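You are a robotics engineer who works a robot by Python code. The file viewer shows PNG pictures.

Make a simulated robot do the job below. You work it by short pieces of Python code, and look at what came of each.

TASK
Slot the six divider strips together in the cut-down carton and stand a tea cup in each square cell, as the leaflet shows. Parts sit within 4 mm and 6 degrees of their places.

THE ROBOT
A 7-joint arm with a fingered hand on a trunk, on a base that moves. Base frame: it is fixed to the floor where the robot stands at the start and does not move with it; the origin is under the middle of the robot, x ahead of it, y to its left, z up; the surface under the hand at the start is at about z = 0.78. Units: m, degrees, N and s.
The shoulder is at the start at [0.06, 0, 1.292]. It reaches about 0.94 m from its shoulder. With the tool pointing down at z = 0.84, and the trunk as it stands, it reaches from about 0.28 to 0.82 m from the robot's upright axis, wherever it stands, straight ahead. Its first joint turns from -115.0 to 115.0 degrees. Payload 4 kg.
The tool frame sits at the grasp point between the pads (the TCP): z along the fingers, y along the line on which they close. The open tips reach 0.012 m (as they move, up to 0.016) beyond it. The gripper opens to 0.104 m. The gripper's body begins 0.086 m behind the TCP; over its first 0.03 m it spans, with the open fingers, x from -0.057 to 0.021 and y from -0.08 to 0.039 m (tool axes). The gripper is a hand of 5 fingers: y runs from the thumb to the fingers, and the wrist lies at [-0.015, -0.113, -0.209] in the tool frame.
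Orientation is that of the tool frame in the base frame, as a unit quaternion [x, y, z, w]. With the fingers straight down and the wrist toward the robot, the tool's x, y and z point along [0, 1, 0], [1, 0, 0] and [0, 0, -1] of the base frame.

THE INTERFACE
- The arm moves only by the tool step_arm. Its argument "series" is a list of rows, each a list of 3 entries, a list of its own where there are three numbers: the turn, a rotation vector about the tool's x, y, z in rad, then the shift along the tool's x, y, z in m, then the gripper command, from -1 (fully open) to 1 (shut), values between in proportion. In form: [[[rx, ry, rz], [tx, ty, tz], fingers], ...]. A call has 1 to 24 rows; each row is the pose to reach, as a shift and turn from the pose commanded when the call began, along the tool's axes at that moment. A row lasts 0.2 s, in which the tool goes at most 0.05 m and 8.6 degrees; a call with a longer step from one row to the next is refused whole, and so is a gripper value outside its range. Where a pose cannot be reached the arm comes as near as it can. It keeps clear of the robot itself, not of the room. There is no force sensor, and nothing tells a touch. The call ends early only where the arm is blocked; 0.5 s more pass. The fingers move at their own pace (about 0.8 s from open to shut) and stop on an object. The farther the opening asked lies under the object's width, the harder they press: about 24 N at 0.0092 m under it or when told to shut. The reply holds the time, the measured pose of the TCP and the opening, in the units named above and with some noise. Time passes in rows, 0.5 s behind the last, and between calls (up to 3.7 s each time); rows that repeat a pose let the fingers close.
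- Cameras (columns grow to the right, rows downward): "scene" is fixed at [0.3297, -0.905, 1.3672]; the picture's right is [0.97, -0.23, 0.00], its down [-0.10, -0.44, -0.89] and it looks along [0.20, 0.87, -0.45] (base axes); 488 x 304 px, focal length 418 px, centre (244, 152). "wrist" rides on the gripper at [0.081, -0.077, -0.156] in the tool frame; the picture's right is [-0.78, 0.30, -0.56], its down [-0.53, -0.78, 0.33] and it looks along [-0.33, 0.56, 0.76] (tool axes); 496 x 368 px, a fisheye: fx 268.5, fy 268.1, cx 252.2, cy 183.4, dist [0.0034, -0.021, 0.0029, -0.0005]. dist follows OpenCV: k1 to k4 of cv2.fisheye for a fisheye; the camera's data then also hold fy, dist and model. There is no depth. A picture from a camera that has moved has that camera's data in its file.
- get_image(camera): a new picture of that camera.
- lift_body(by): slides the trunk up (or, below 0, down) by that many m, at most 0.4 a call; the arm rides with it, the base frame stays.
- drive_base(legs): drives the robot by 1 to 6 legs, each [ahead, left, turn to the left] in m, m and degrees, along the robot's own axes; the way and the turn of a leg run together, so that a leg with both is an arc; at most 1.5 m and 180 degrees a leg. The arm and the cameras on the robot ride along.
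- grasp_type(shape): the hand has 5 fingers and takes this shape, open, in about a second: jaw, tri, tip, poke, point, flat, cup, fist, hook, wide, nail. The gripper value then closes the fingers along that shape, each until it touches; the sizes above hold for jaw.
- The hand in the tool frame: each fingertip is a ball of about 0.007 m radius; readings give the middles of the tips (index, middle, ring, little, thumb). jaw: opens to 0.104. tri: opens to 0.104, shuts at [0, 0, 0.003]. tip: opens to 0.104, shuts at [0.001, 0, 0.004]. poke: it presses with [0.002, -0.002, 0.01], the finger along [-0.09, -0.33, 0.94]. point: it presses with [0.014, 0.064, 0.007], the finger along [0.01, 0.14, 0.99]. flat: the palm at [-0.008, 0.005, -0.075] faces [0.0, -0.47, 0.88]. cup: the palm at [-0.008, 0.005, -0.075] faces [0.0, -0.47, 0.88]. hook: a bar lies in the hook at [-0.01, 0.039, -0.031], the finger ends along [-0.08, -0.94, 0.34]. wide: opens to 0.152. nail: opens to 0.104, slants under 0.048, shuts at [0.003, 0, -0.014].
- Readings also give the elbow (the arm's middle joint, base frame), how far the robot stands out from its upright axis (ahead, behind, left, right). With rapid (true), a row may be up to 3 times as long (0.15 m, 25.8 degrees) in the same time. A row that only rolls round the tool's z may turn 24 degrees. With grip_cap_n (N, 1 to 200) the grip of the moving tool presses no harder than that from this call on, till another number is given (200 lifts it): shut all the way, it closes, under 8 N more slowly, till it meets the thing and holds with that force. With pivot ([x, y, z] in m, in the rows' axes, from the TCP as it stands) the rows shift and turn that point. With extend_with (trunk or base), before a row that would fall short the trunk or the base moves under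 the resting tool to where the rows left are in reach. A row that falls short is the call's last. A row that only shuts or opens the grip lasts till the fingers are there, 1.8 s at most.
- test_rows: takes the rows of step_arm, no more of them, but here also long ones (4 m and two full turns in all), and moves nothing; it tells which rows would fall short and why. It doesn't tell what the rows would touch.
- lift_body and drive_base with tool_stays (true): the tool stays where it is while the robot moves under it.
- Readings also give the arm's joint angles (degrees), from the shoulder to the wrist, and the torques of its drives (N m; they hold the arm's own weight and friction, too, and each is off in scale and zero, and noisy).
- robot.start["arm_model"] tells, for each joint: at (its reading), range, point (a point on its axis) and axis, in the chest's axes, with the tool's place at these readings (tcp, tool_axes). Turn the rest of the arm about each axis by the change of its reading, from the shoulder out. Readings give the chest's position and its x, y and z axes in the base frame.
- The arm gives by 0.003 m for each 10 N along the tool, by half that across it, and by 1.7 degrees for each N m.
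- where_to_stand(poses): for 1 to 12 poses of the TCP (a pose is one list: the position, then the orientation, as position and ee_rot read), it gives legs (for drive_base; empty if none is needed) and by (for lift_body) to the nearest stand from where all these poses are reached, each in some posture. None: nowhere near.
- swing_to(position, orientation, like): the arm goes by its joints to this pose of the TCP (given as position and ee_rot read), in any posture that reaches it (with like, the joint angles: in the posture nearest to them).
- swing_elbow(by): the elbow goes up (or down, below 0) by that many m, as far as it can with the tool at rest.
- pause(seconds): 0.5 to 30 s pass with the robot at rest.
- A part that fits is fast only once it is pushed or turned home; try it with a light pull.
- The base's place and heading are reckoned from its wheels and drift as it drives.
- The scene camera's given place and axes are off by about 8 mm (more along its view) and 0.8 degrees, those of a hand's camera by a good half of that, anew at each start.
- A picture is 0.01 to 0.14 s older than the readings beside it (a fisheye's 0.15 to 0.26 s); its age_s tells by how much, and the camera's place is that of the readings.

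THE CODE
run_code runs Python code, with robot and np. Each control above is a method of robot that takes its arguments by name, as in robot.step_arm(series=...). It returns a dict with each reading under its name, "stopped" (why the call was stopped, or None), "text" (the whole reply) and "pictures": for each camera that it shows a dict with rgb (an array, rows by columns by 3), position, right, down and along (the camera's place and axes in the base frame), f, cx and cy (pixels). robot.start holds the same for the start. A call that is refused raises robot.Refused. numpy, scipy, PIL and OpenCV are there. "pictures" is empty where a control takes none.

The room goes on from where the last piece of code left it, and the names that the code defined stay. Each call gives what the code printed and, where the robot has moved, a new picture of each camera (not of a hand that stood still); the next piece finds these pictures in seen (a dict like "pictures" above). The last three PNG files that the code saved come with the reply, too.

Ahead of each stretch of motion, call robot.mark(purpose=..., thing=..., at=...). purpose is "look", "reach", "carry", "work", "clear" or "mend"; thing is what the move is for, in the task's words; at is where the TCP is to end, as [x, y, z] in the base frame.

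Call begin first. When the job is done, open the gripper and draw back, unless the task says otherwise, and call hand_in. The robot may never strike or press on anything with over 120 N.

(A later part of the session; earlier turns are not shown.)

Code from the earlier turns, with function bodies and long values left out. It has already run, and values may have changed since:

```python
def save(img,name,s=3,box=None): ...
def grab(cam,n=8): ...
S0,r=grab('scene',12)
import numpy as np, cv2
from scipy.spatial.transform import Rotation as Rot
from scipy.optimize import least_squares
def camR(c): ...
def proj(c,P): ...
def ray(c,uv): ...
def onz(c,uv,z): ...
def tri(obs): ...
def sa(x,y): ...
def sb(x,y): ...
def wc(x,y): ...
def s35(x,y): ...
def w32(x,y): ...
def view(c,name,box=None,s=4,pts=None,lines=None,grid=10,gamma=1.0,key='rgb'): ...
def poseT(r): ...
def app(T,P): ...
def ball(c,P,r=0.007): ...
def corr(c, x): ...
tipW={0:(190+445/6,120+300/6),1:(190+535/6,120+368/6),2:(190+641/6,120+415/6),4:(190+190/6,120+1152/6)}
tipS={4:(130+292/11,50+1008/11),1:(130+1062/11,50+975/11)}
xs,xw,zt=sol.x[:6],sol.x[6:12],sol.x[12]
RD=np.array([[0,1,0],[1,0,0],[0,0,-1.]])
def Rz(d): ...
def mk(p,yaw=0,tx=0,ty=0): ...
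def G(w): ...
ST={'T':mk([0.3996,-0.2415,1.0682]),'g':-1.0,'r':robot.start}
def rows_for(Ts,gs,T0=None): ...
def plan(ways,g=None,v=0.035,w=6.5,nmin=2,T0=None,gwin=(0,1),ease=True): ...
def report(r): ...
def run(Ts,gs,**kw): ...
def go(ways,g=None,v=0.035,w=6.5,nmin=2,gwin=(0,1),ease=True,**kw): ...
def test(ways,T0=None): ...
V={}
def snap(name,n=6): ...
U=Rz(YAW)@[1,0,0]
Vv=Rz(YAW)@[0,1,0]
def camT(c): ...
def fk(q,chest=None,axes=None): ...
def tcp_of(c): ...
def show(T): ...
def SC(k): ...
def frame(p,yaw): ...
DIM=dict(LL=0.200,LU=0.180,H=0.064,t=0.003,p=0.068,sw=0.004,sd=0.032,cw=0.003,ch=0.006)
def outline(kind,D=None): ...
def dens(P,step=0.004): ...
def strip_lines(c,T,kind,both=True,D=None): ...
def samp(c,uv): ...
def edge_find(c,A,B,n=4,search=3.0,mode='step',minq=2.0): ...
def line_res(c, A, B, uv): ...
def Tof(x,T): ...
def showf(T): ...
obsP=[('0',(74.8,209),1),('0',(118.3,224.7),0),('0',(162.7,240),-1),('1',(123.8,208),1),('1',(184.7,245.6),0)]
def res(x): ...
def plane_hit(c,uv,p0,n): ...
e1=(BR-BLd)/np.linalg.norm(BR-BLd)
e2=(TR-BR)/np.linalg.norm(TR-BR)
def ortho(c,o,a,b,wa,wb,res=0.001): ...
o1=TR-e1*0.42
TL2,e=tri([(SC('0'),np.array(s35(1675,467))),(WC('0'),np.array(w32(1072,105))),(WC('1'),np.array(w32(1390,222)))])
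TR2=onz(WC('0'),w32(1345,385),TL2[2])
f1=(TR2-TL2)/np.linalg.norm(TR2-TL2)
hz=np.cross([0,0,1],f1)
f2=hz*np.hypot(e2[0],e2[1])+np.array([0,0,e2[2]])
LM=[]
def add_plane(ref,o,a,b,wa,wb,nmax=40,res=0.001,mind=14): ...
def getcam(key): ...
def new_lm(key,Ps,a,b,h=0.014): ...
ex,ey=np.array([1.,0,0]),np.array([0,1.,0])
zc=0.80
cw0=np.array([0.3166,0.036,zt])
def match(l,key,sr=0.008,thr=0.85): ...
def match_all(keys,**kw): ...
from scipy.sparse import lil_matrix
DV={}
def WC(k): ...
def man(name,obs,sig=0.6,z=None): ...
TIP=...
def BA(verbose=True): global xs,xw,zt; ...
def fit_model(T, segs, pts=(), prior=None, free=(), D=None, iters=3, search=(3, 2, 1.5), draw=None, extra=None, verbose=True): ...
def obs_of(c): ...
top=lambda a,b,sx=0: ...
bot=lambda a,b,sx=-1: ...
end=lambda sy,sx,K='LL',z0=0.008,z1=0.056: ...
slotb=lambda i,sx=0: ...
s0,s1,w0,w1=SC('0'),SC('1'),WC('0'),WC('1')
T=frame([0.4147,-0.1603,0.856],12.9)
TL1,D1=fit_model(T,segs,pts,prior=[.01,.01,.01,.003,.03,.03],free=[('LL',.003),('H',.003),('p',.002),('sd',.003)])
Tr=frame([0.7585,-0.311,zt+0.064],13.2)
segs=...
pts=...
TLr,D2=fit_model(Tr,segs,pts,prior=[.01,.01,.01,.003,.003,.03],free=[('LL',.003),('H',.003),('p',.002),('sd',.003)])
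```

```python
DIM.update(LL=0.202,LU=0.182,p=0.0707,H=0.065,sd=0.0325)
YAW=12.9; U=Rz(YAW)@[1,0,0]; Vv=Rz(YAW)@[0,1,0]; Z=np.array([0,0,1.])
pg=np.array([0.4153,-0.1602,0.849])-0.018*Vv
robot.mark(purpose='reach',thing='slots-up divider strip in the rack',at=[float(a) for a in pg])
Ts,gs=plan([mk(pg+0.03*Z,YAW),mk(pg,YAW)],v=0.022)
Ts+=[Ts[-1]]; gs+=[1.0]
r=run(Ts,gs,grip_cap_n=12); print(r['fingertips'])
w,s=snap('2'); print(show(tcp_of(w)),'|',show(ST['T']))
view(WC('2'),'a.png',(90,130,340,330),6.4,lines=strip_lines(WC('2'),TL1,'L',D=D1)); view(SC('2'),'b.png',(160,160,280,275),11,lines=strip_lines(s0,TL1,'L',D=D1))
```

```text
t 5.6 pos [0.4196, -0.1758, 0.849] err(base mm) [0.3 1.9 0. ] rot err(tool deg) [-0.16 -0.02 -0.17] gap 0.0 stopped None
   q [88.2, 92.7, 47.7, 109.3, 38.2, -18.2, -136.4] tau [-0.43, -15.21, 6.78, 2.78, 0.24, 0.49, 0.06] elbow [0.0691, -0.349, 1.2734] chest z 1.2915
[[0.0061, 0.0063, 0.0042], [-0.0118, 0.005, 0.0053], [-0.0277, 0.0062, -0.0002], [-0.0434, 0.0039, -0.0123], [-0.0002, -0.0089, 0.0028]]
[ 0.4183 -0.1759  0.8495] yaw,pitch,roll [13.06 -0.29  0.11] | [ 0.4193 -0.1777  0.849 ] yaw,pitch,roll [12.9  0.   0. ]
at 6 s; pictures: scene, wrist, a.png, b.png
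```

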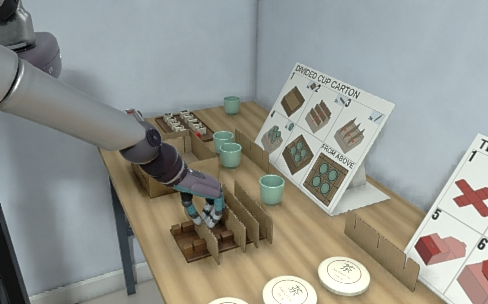

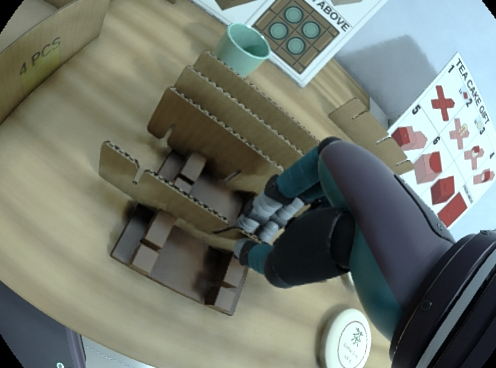

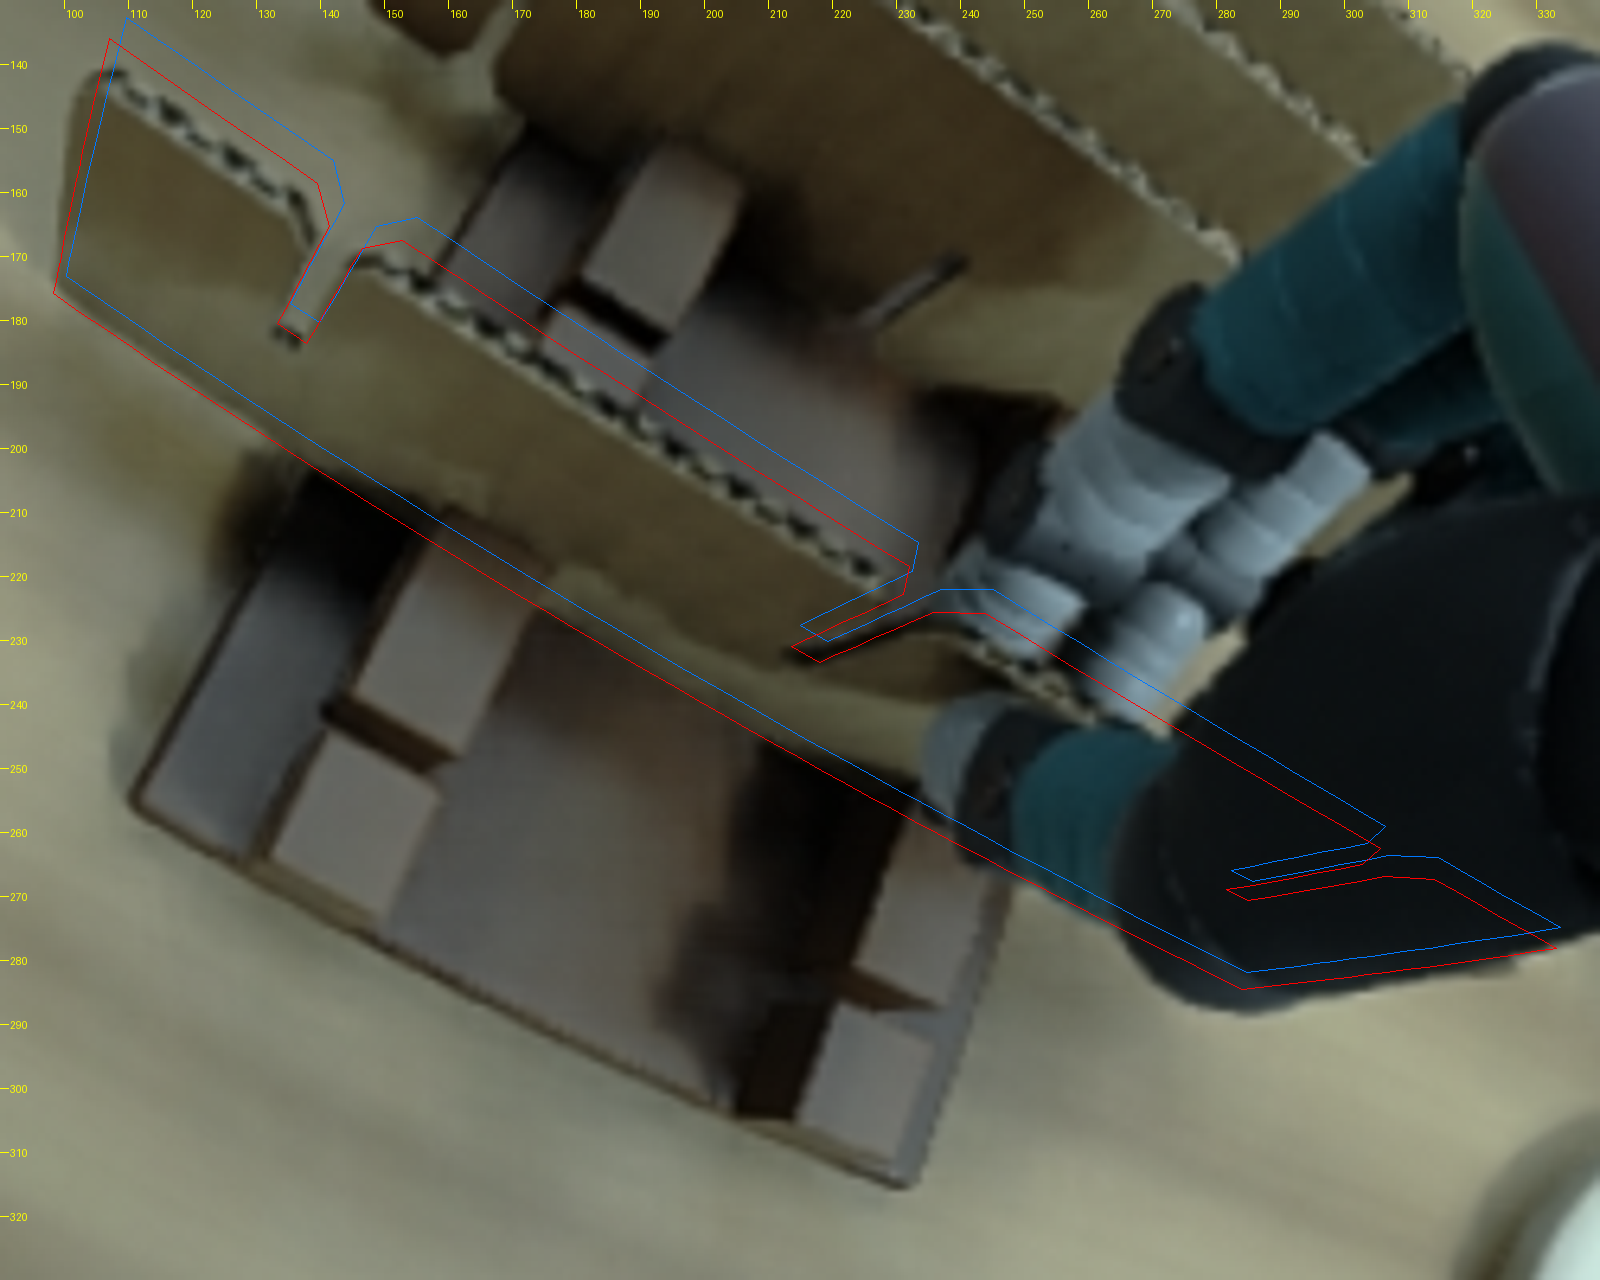

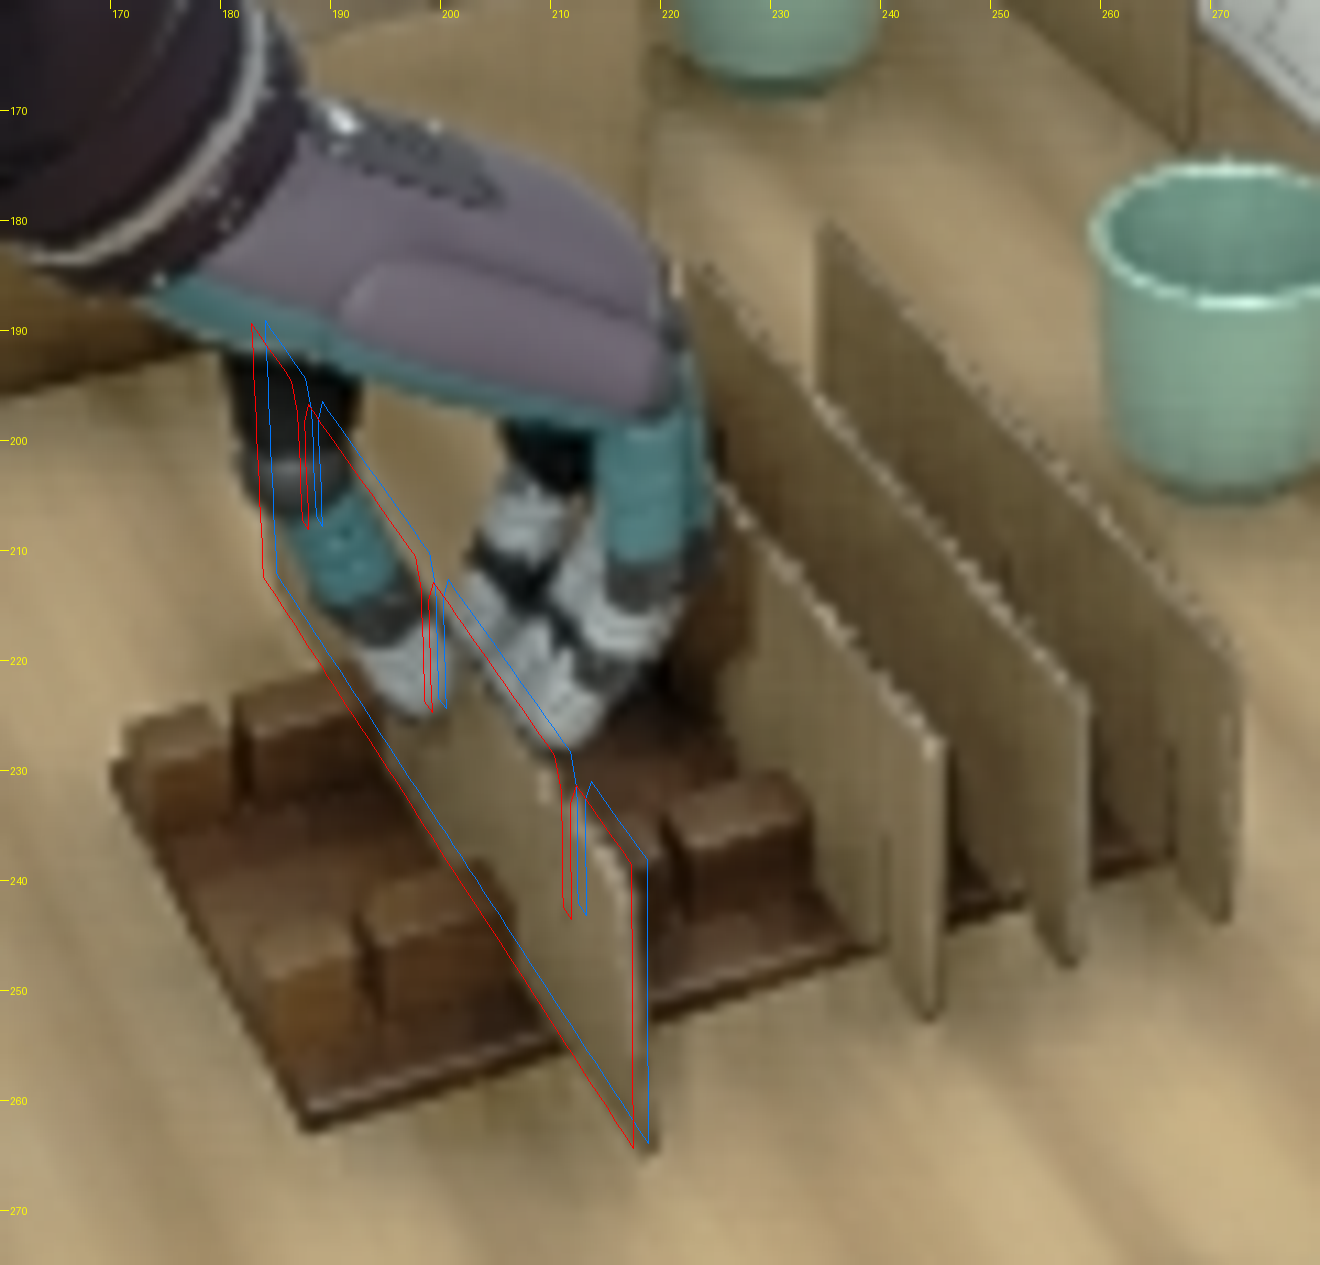

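```python
robot.mark(purpose='carry',thing='first slots-up divider strip',at=[0.388,0.14,0.845])
r=go([mk(pg+0.03*Z,YAW),mk(pg+0.095*Z+0.02*Vv,YAW)],v=0.022); print(r['fingertips'])
w,s=snap('3'); print(show(tcp_of(w)),'|',show(ST['T']))
Hs=np.linalg.inv(tcp_of(V['2']['w']))@TL1
T3=tcp_of(w)@Hs
view(WC('3'),'a.png',(90,130,340,330),6.4,lines=strip_lines(WC('3'),T3,'L')); view(SC('3'),'b.png',(150,120,270,245),10,lines=strip_lines(s0,T3,'L'))
```

```text
t 7.3 pos [0.4146, -0.1572, 0.9455] err(base mm) [-0.3  1.1  1.5] rot err(tool deg) [-0.16 -0.02 -0.01] gap 0.0 stopped None
   q [88.5, 77.5, 53.7, 121.1, 48.3, -20.0, -133.3] tau [-1.42, -14.26, 7.1, 1.61, 0.21, 0.59, 0.09] elbow [0.0686, -0.3412, 1.3671] chest z 1.2897
[[0.0045, 0.006, 0.0034], [-0.013, 0.0034, 0.0042], [-0.027, 0.0031, -0.0005], [-0.0428, 0.0028, -0.0124], [-0.0002, -0.0066, 0.0027]]
[ 0.4158 -0.1571  0.945 ] yaw,pitch,roll [13.  -0.2  0. ] | [ 0.4149 -0.1583  0.944 ] yaw,pitch,roll [12.9  0.   0. ]
at 7 s; pictures: scene, wrist, a.png, b.png
```

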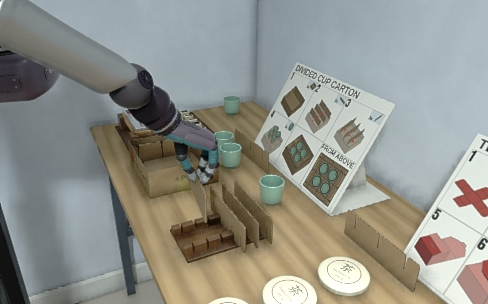

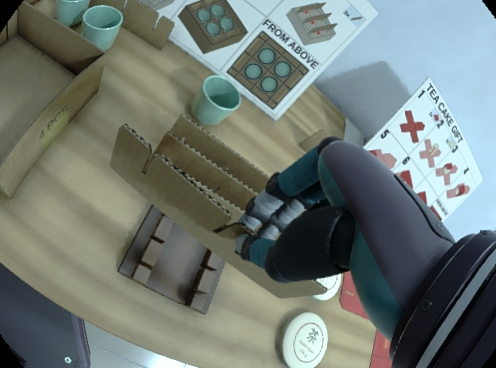

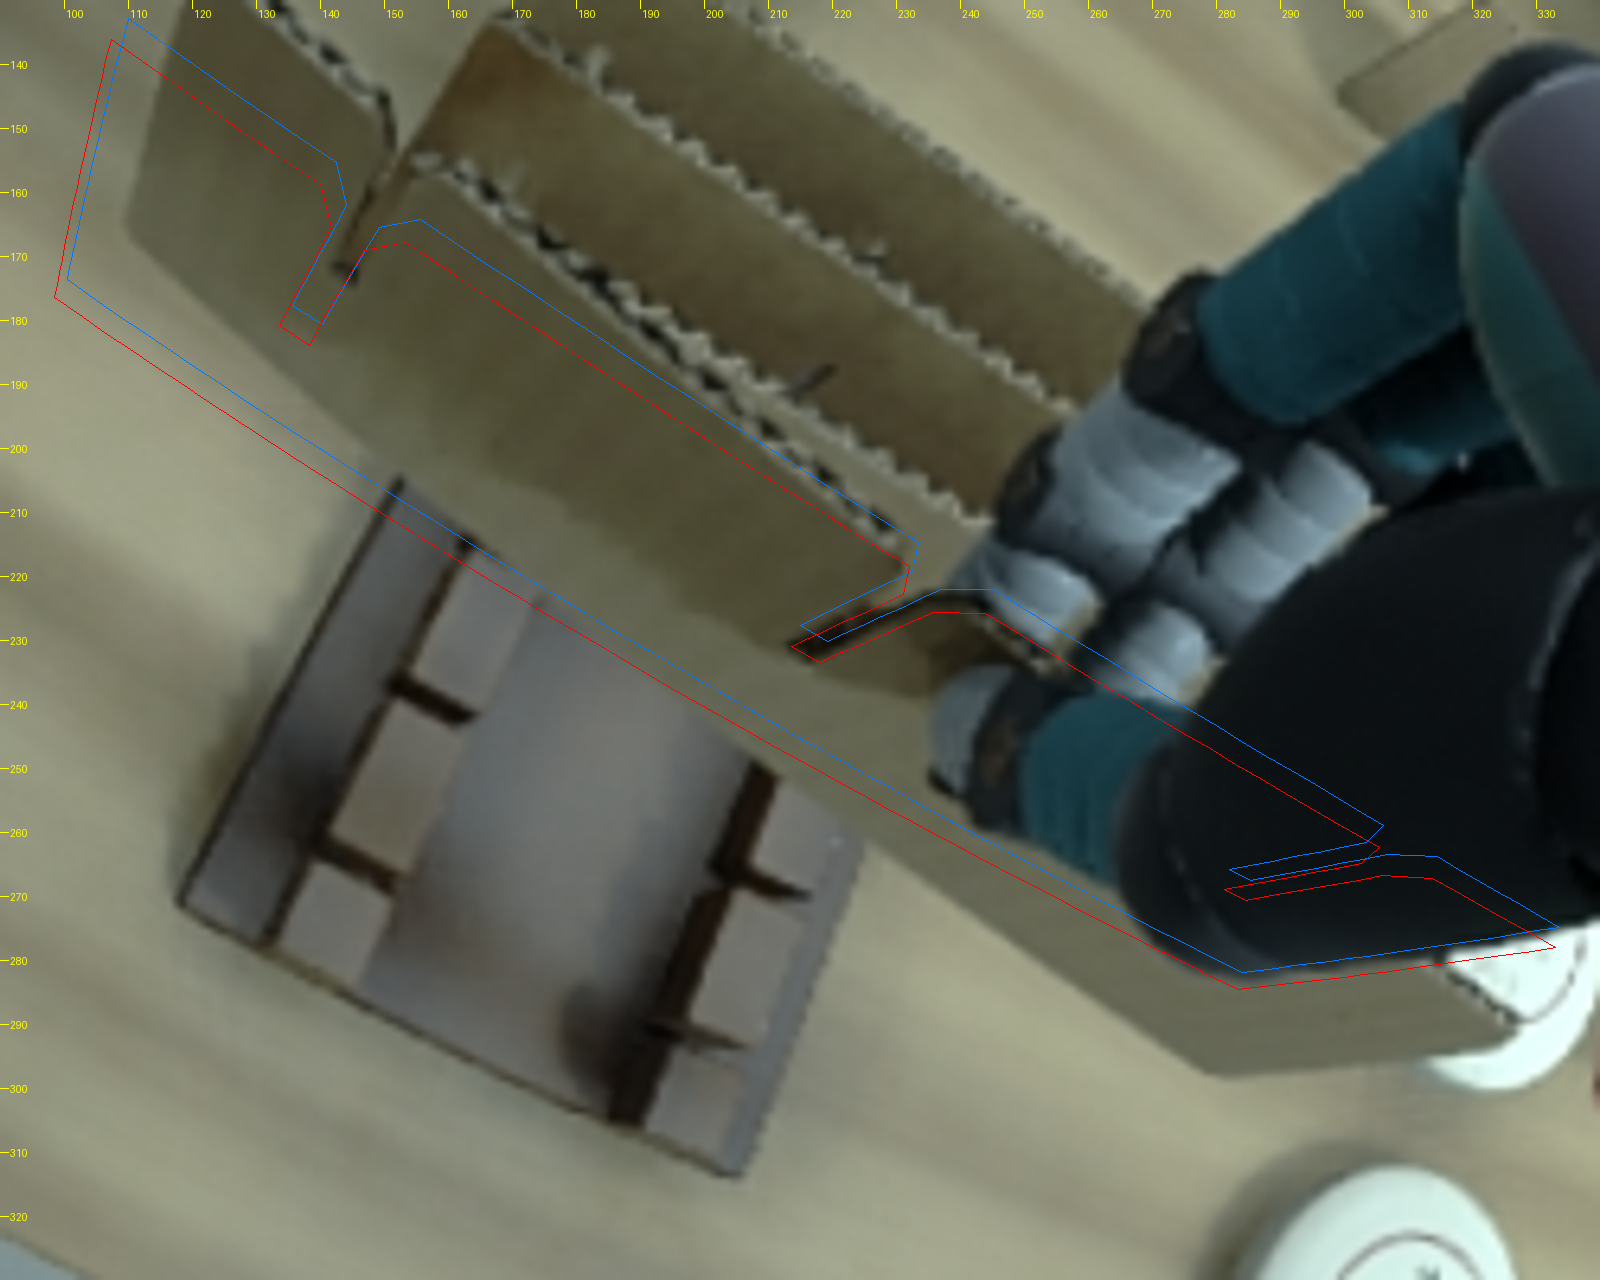

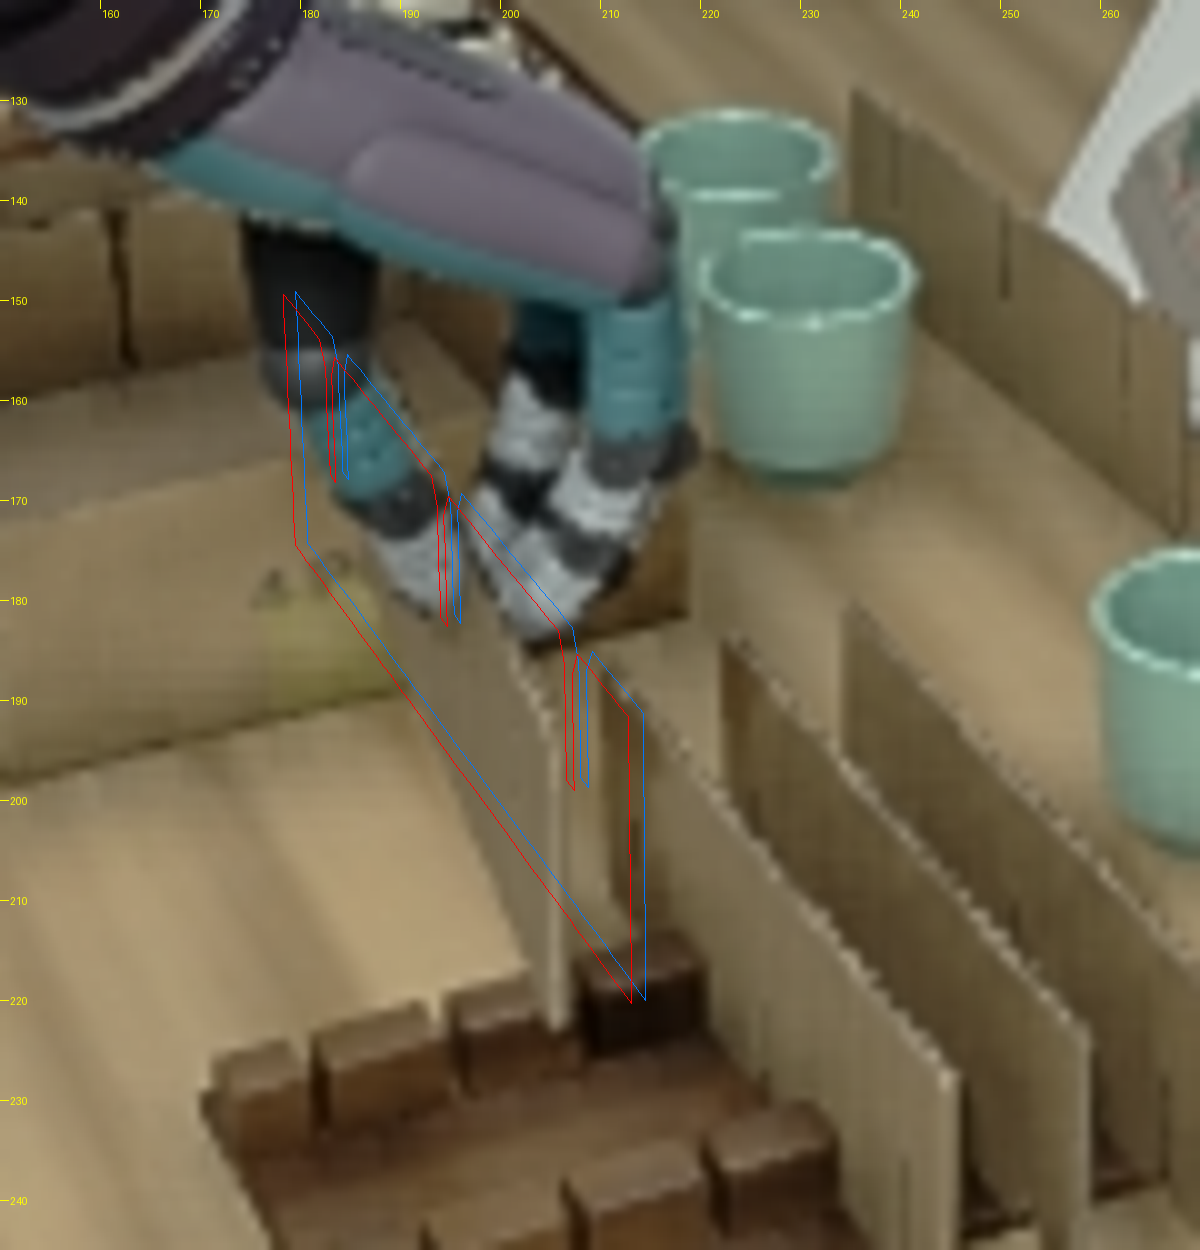

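```python
match_all(['w2','w3'],sr=0.008)
man('rack nr',{'s0':sb(280,975),'w0':w32(458,866),'w1':w32(641,997)},z=0)
BA()
def TCP(k): return tcp_of(corr(V[k]['w'],DV.get(k,np.zeros(6))))
w,s=WC('3'),SC('3')
def pre(T,piv,yaw=0,lean=0,slope=0,d=(0,0,0)):
    M=np.eye(4); M[:3,:3]=Rot.from_euler('ZYX',[yaw,lean,slope],degrees=True).as_matrix(); M[:3,3]=np.array(piv)-M[:3,:3]@piv+d; return T@M
T=pre(TCP('3')@Hs,np.array([0,-0.018,-0.011]),yaw=-9)
pts=[(w,slotb(1),np.array((143.6,172.5)),1),(w,slotb(0),np.array((215.5,231)),1),(w,lambda D:[-.0015,-D['LL']/2,-D['H']],np.array((280,298.5)),1.5),(w,lambda D:[-.0015,D['LL']/2,-D['H']],np.array((109,167)),1.5),(s,lambda D:[0,-D['LL']/2,-D['H']],np.array((205.6,223.5)),1)]
T,_=fit_model(T,[],pts,prior=[.01]*3+[.1]*3,iters=1)
segs=[(w,top(.063,.03),2,'tex'),(w,top(.095,.078),1,'tex'),(w,end(1,-1),3,'step'),(w,bot(.095,.06),2,'step'),(w,bot(.05,-.095),8,'step'),(w,end(-1,-1,z1=.058,z0=.015),3,'step'),(w,top(-.08,-.094,0),1,'tex'),
(s,end(-1,0),3,'bright'),(s,bot(-.095,0.0),4,'step')]
T3,D3=fit_model(T,segs,pts[:2],prior=[.01]*3+[.1]*3,free=[('LL',.001),('H',.001),('p',.0005),('sd',.001)])
def inhand(k,T):
    H=np.linalg.inv(TCP(k))@T; F=np.eye(4); F[:3,:3]=RD; print('in hand (level hand axes):',showf(F@H)); return H
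H1=inhand('3',T3)
view(w,'a.png',(90,110,340,310),6.4,lines=strip_lines(w,T3,'L',D=D3),pts=obs_of(w)); view(s,'b.png',(170,140,240,235),12,lines=strip_lines(s,T3,'L',D=D3),pts=obs_of(s))
view(w,'c.png',(0,0,130,210),6.5)
```

```text
w2 35; w3 61; 
scene [ 0.16  0.6   0.16 -0.19 -1.22 -0.52] sd [0.16 0.19 0.18 2.98 2.49 3.08]
wrist [ 0.07  0.06 -0.13 -0.82 -0.77 -0.71] sd [0.19 0.14 0.17 0.57 0.8  1.04]
table 0.7824905546638561 0.0015027118536161692 med|r| 0.07896573364358044 n>3 0 633
  0 [ 0.01  0.01 -0.01  0.15 -0.15  0.2 ]
  1 [ 0.04 -0.03 -0.01 -0.61 -0.59 -0.03]
  2 [ 0.01 -0.03 -0.02  0.18 -0.1   0.25]
  3 [-0.05  0.05  0.04  0.23  0.8  -0.38]
[ 0.413  -0.1414  0.9499] yaw, lean(about y), slope(about x) [ 4.09  2.68 -1.62] sd mm [1.96 0.97 1.84] deg [0.98 2.08 0.6 ] {}
  res px {} rest [ 0.5  0.2 -0.2  0.1 -0.6 -0.1 -0.1  0.   0.2 -1.2]
[ 0.4132 -0.1404  0.9513] yaw, lean(about y), slope(about x) [ 3.63  3.06 -2.5 ] sd mm [0.72 0.69 1.04] deg [0.64 0.53 0.29] {'LL': (np.float64(202.28), np.float64(0.75)), 'H': (np.float64(65.2), np.float64(0.91)), 'p': (np.float64(70.69), np.float64(0.44)), 'sd': (np.float64(33.02), np.float64(0.88))}
  res px {0: [0.0, -0.1], 1: [0.4], 2: [0.0, 0.0, 0.0], 3: [-0.2, -0.2], 4: [-0.1, 0.0, -0.1, 0.3, 0.0, 0.1, 0.2, 0.2], 5: [-0.4, 0.0, 0.4], 6: [-0.8], 7: [-0.0, -0.0, -0.1], 8: [-0.1, 0.0, -0.0, 0.1]} rest [ 0.4 -0.5 -0.1 -0.4]
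in hand (level hand axes): [0.002  0.0175 0.0061] yaw, lean(about y), slope(about x) [-9.3   3.26 -2.51]
at 7 s; pictures: a.png, b.png, c.png
```

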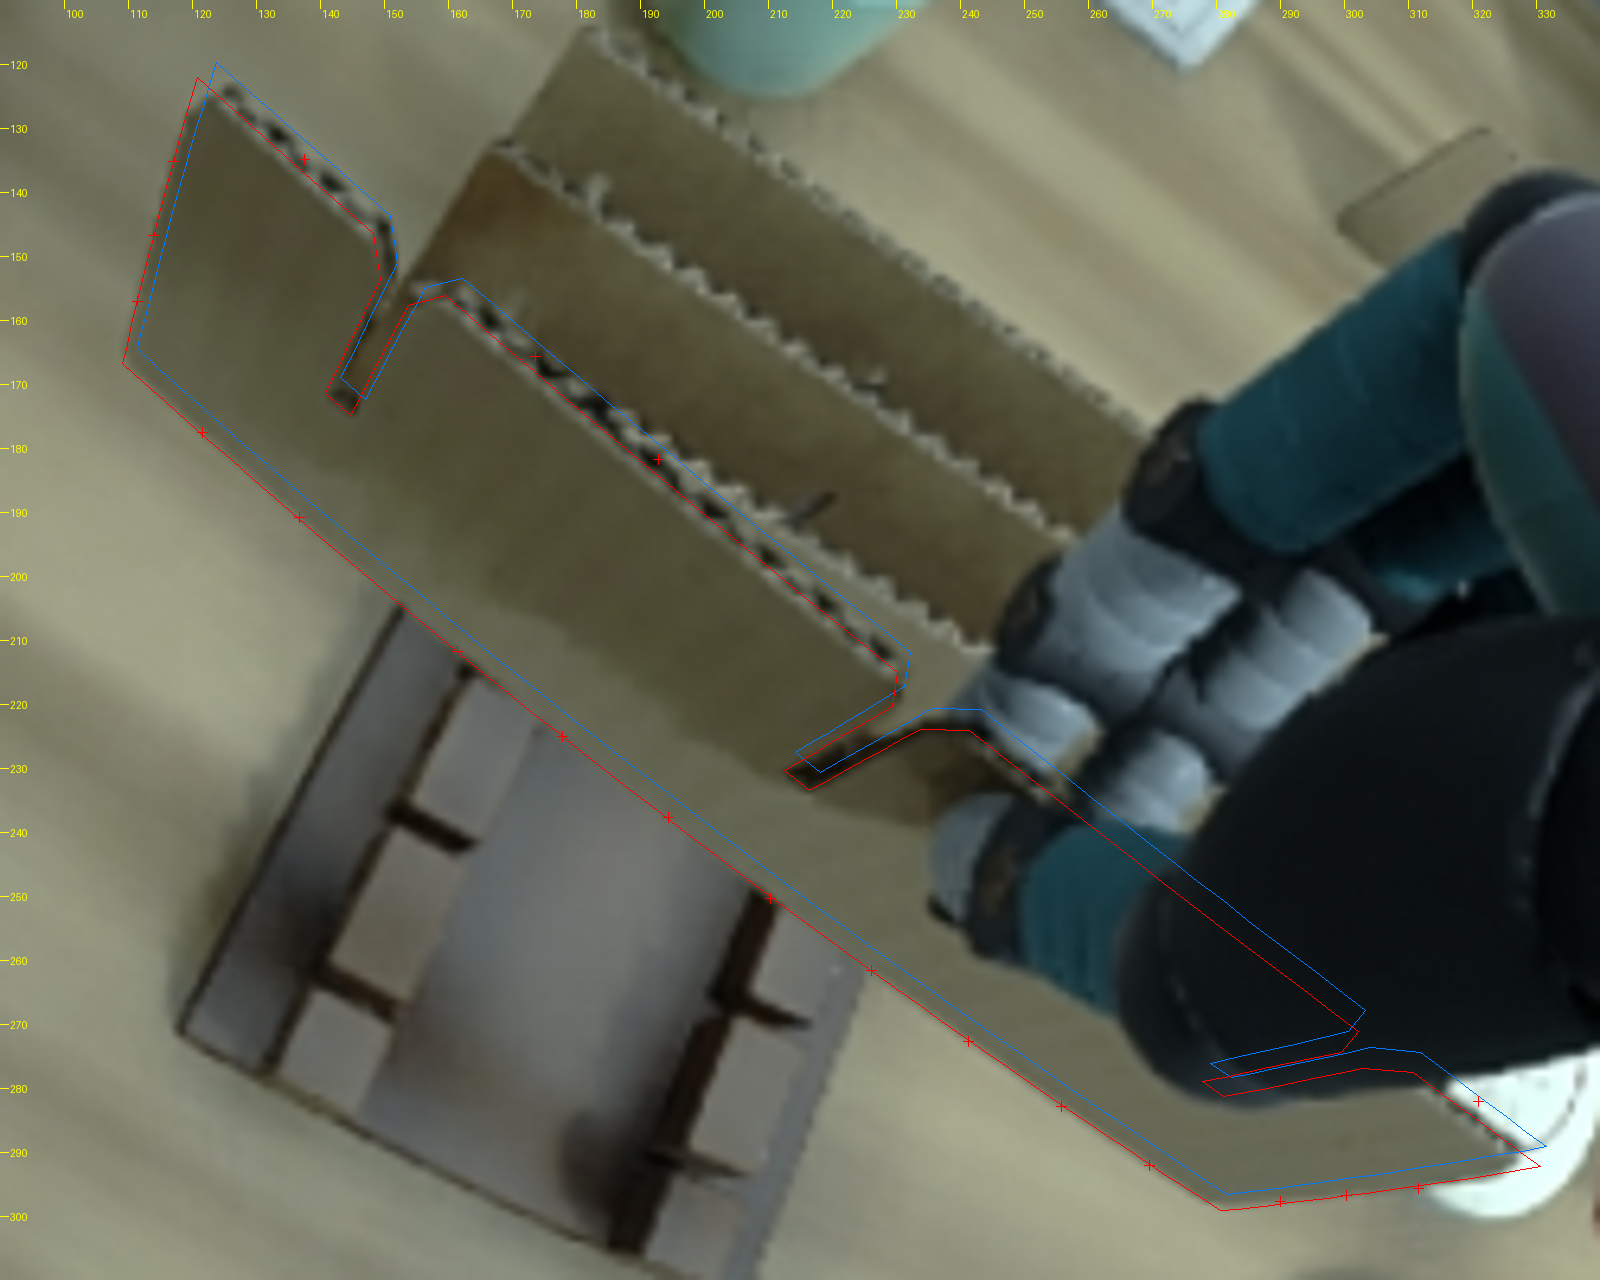

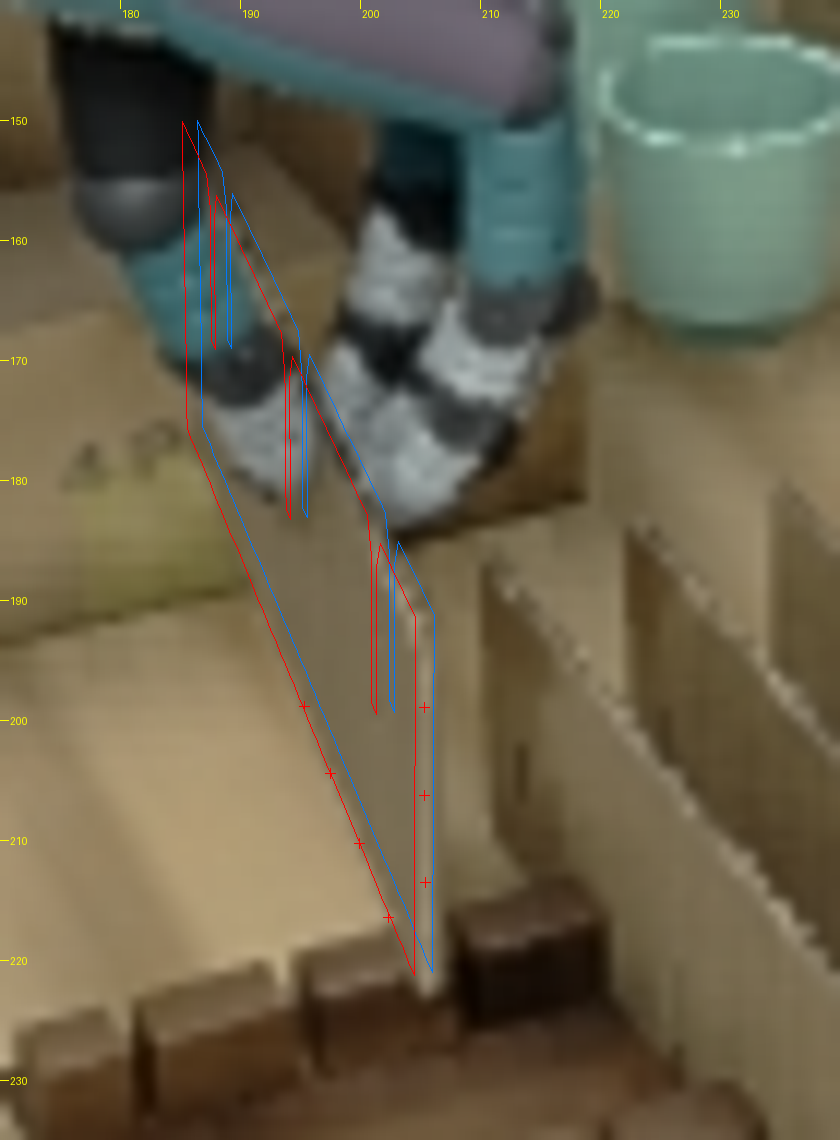

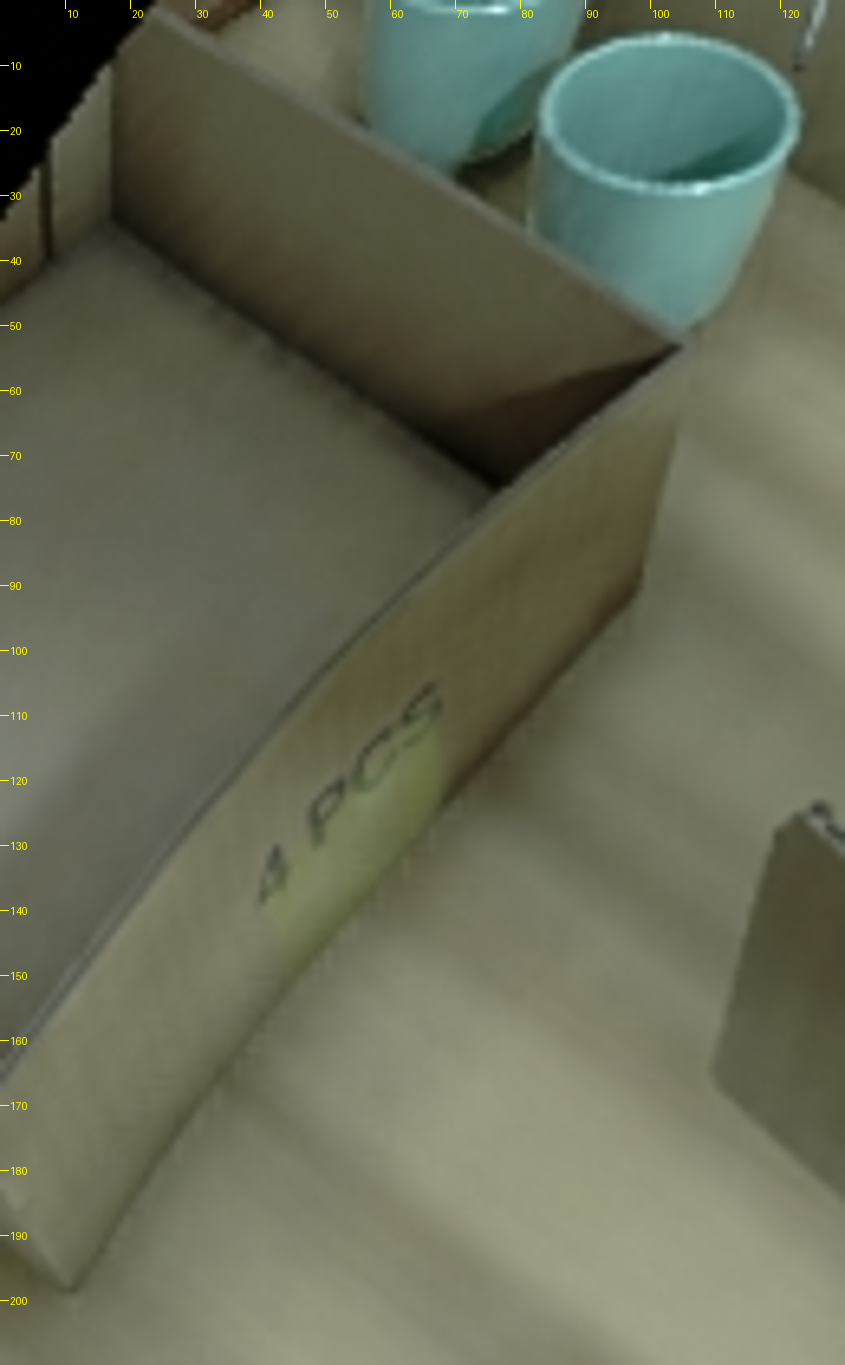

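```python
DIM.update(A=0.190,B=0.210,Hc=0.078,tw=0.003,tf=0.003,dl=0.008,hl=0.062)
# carton frame: origin middle of its underside; o=1 outer face, 0 inner face, .5 middle
def cx_(sy,o,z,a=-.085,b=.085):
    return lambda D:[[t,sy*(D['B']/2-(1-o)*D['tw']-(D['dl'] if z in('hl','lf') else 0)),{'top':D['Hc'],'bot':0,'floor':D['tf'],'hl':D['hl'],'lf':D['tf']}[z]] for t in (a,b)]
def cy_(sx,o,z,a=-.09,b=.09):
    return lambda D:[[sx*(D['A']/2-(1-o)*D['tw']),t,{'top':D['Hc'],'bot':0,'floor':D['tf']}[z]] for t in (a,b)]
def cz_(sx,sy,o,a=0.008,b=0.07):
    return lambda D:[[sx*(D['A']/2-(1-o)*D['tw']),sy*(D['B']/2-(1-o)*D['tw']),t] for t in (a,b)]
def lslot(i,sy=1,off=0,a=0.008,b=0.05,deep=0):
    return lambda D:[[i*D['p']+off,sy*(D['B']/2-D['tw']-D['dl']*(1-deep)),t] for t in (a,b)]
def carton_lines(c,T,D=None):
    D=D or DIM; out=[]; a,b,h,t=D['A']/2,D['B']/2,D['Hc'],D['tw']
    rect=lambda a,b,z:np.array([[a,b,z],[-a,b,z],[-a,-b,z],[a,-b,z],[a,b,z]])
    for P,col in [(rect(a,b,h),(255,0,0)),(rect(a-t,b-t,h),(255,200,0)),(rect(a,b,0),(255,0,0)),(rect(a-t,b-t-D['dl'],D['tf']),(0,200,255))]+[(np.array([[sx*a,sy*b,0],[sx*a,sy*b,h]]),(255,0,0)) for sx in(-1,1) for sy in (-1,1)]:
        out.append((proj(c,app(T,dens(P))),col))
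    for sy in(-1,1):
        y=sy*(b-t-D['dl']); out.append((proj(c,app(T,dens(np.array([[-a+t,y,D['hl']],[a-t,y,D['hl']]])))),(0,255,0)))
        for i in(-1,0,1):
            for e in(-.002,.002): out.append((proj(c,app(T,dens(np.array([[i*D['p']+e,y,D['tf']],[i*D['p']+e,y,D['hl']],[i*D['p']+e,sy*(b-t),D['hl']]])))),(0,255,0)))
    return out
s0,w0,w1,w2,w3=SC('0'),WC('0'),WC('1'),WC('2'),WC('3')
TC=frame(np.array([0.5,0.079,zt])-0.095*U+0.105*Vv,13.2)
csegs=[(s0,cx_(-1,1,'bot'),6,'step'),(s0,cy_(-1,1,'bot'),5,'step'),(s0,cz_(-1,-1,1),2,'step'),(s0,cz_(1,-1,1,a=.01,b=.05),1,'step'),(s0,cx_(-1,0,'top',.04,.085),2,'step'),(s0,cy_(1,0,'top'),4,'step'),(s0,cz_(-1,1,1),2,'step',.7),
(w3,cx_(-1,1,'bot'),6,'step'),(w3,cz_(1,-1,1),2,'step'),(w3,cx_(-1,0,'top',.04,.085),2,'step'),(w3,cy_(1,1,'top',-.085,.02),4,'step'),(w3,cy_(1,0,'floor',-.02,.085),4,'step',.8),(w3,cz_(-1,-1,1,.004,.03),1,'step'),
(w1,cx_(-1,1,'bot',-.06,.085),6,'step'),(w1,cz_(1,-1,1),2,'step'),(w1,cx_(-1,0,'top',.04,.085),2,'step'),(w1,cy_(1,1,'top',-.085,-.02),3,'step'),
(w0,cx_(-1,1,'bot',-.02,.085),4,'step'),(w0,cz_(1,-1,1),2,'step'),(w0,cx_(-1,0,'top',.06,.085),1,'step'),(w2,cx_(-1,1,'bot',-.06,.085),6,'step')]
TC,DC=fit_model(TC,csegs,prior=[.01,.01,.002,.002,.002,.05],free=[('A',.004),('B',.004),('Hc',.004),('tw',.0005),('tf',.001)])
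view(s0,'a.png',(120,120,230,205),14,lines=carton_lines(s0,TC,DC)); view(w3,'b.png',(0,0,130,210),6.5,lines=carton_lines(w3,TC,DC),pts=obs_of(w3))
```

```text
[0.3849 0.1612 0.7804] yaw, lean(about y), slope(about x) [12.78 -0.02 -0.04] sd mm [0.48 2.14 0.71] deg [0.12 0.11 0.2 ] {'A': (np.float64(189.22), np.float64(0.85)), 'B': (np.float64(211.66), np.float64(4.2)), 'Hc': (np.float64(77.26), np.float64(0.66)), 'tw': (np.float64(3.43), np.float64(0.42)), 'tf': (np.float64(4.24), np.float64(1.32))}
  res px {0: [0.1, 0.1, 0.2, 0.3, 0.3, -0.0], 1: [1.0, 1.0, 0.7], 2: [-0.6, -0.2], 3: [-0.4], 4: [-0.2, -0.1], 5: [0.8, 0.4, -0.3, -0.4], 6: [-0.6, -0.6], 7: [-0.2, -0.1, 0.2, -1.2, 0.2, -0.4], 8: [-0.1, 0.4], 9: [-0.6, 0.0], 10: [0.1, -0.4, -0.8], 11: [0.8, 0.5, 0.2, 0.4], 12: [-0.1], 13: [-0.2, -0.1, 0.4, 0.3, 0.4, -0.5], 14: [-0.1, 0.3], 15: [-0.4, 0.0], 16: [-0.0, -0.3], 17: [0.5, 0.6, -1.4, 0.1], 18: [0.2, 0.3], 19: [0.0], 20: [-0.2, 0.3, 0.3, 0.1, -0.5]} rest []
at 7 s; pictures: a.png, b.png
```

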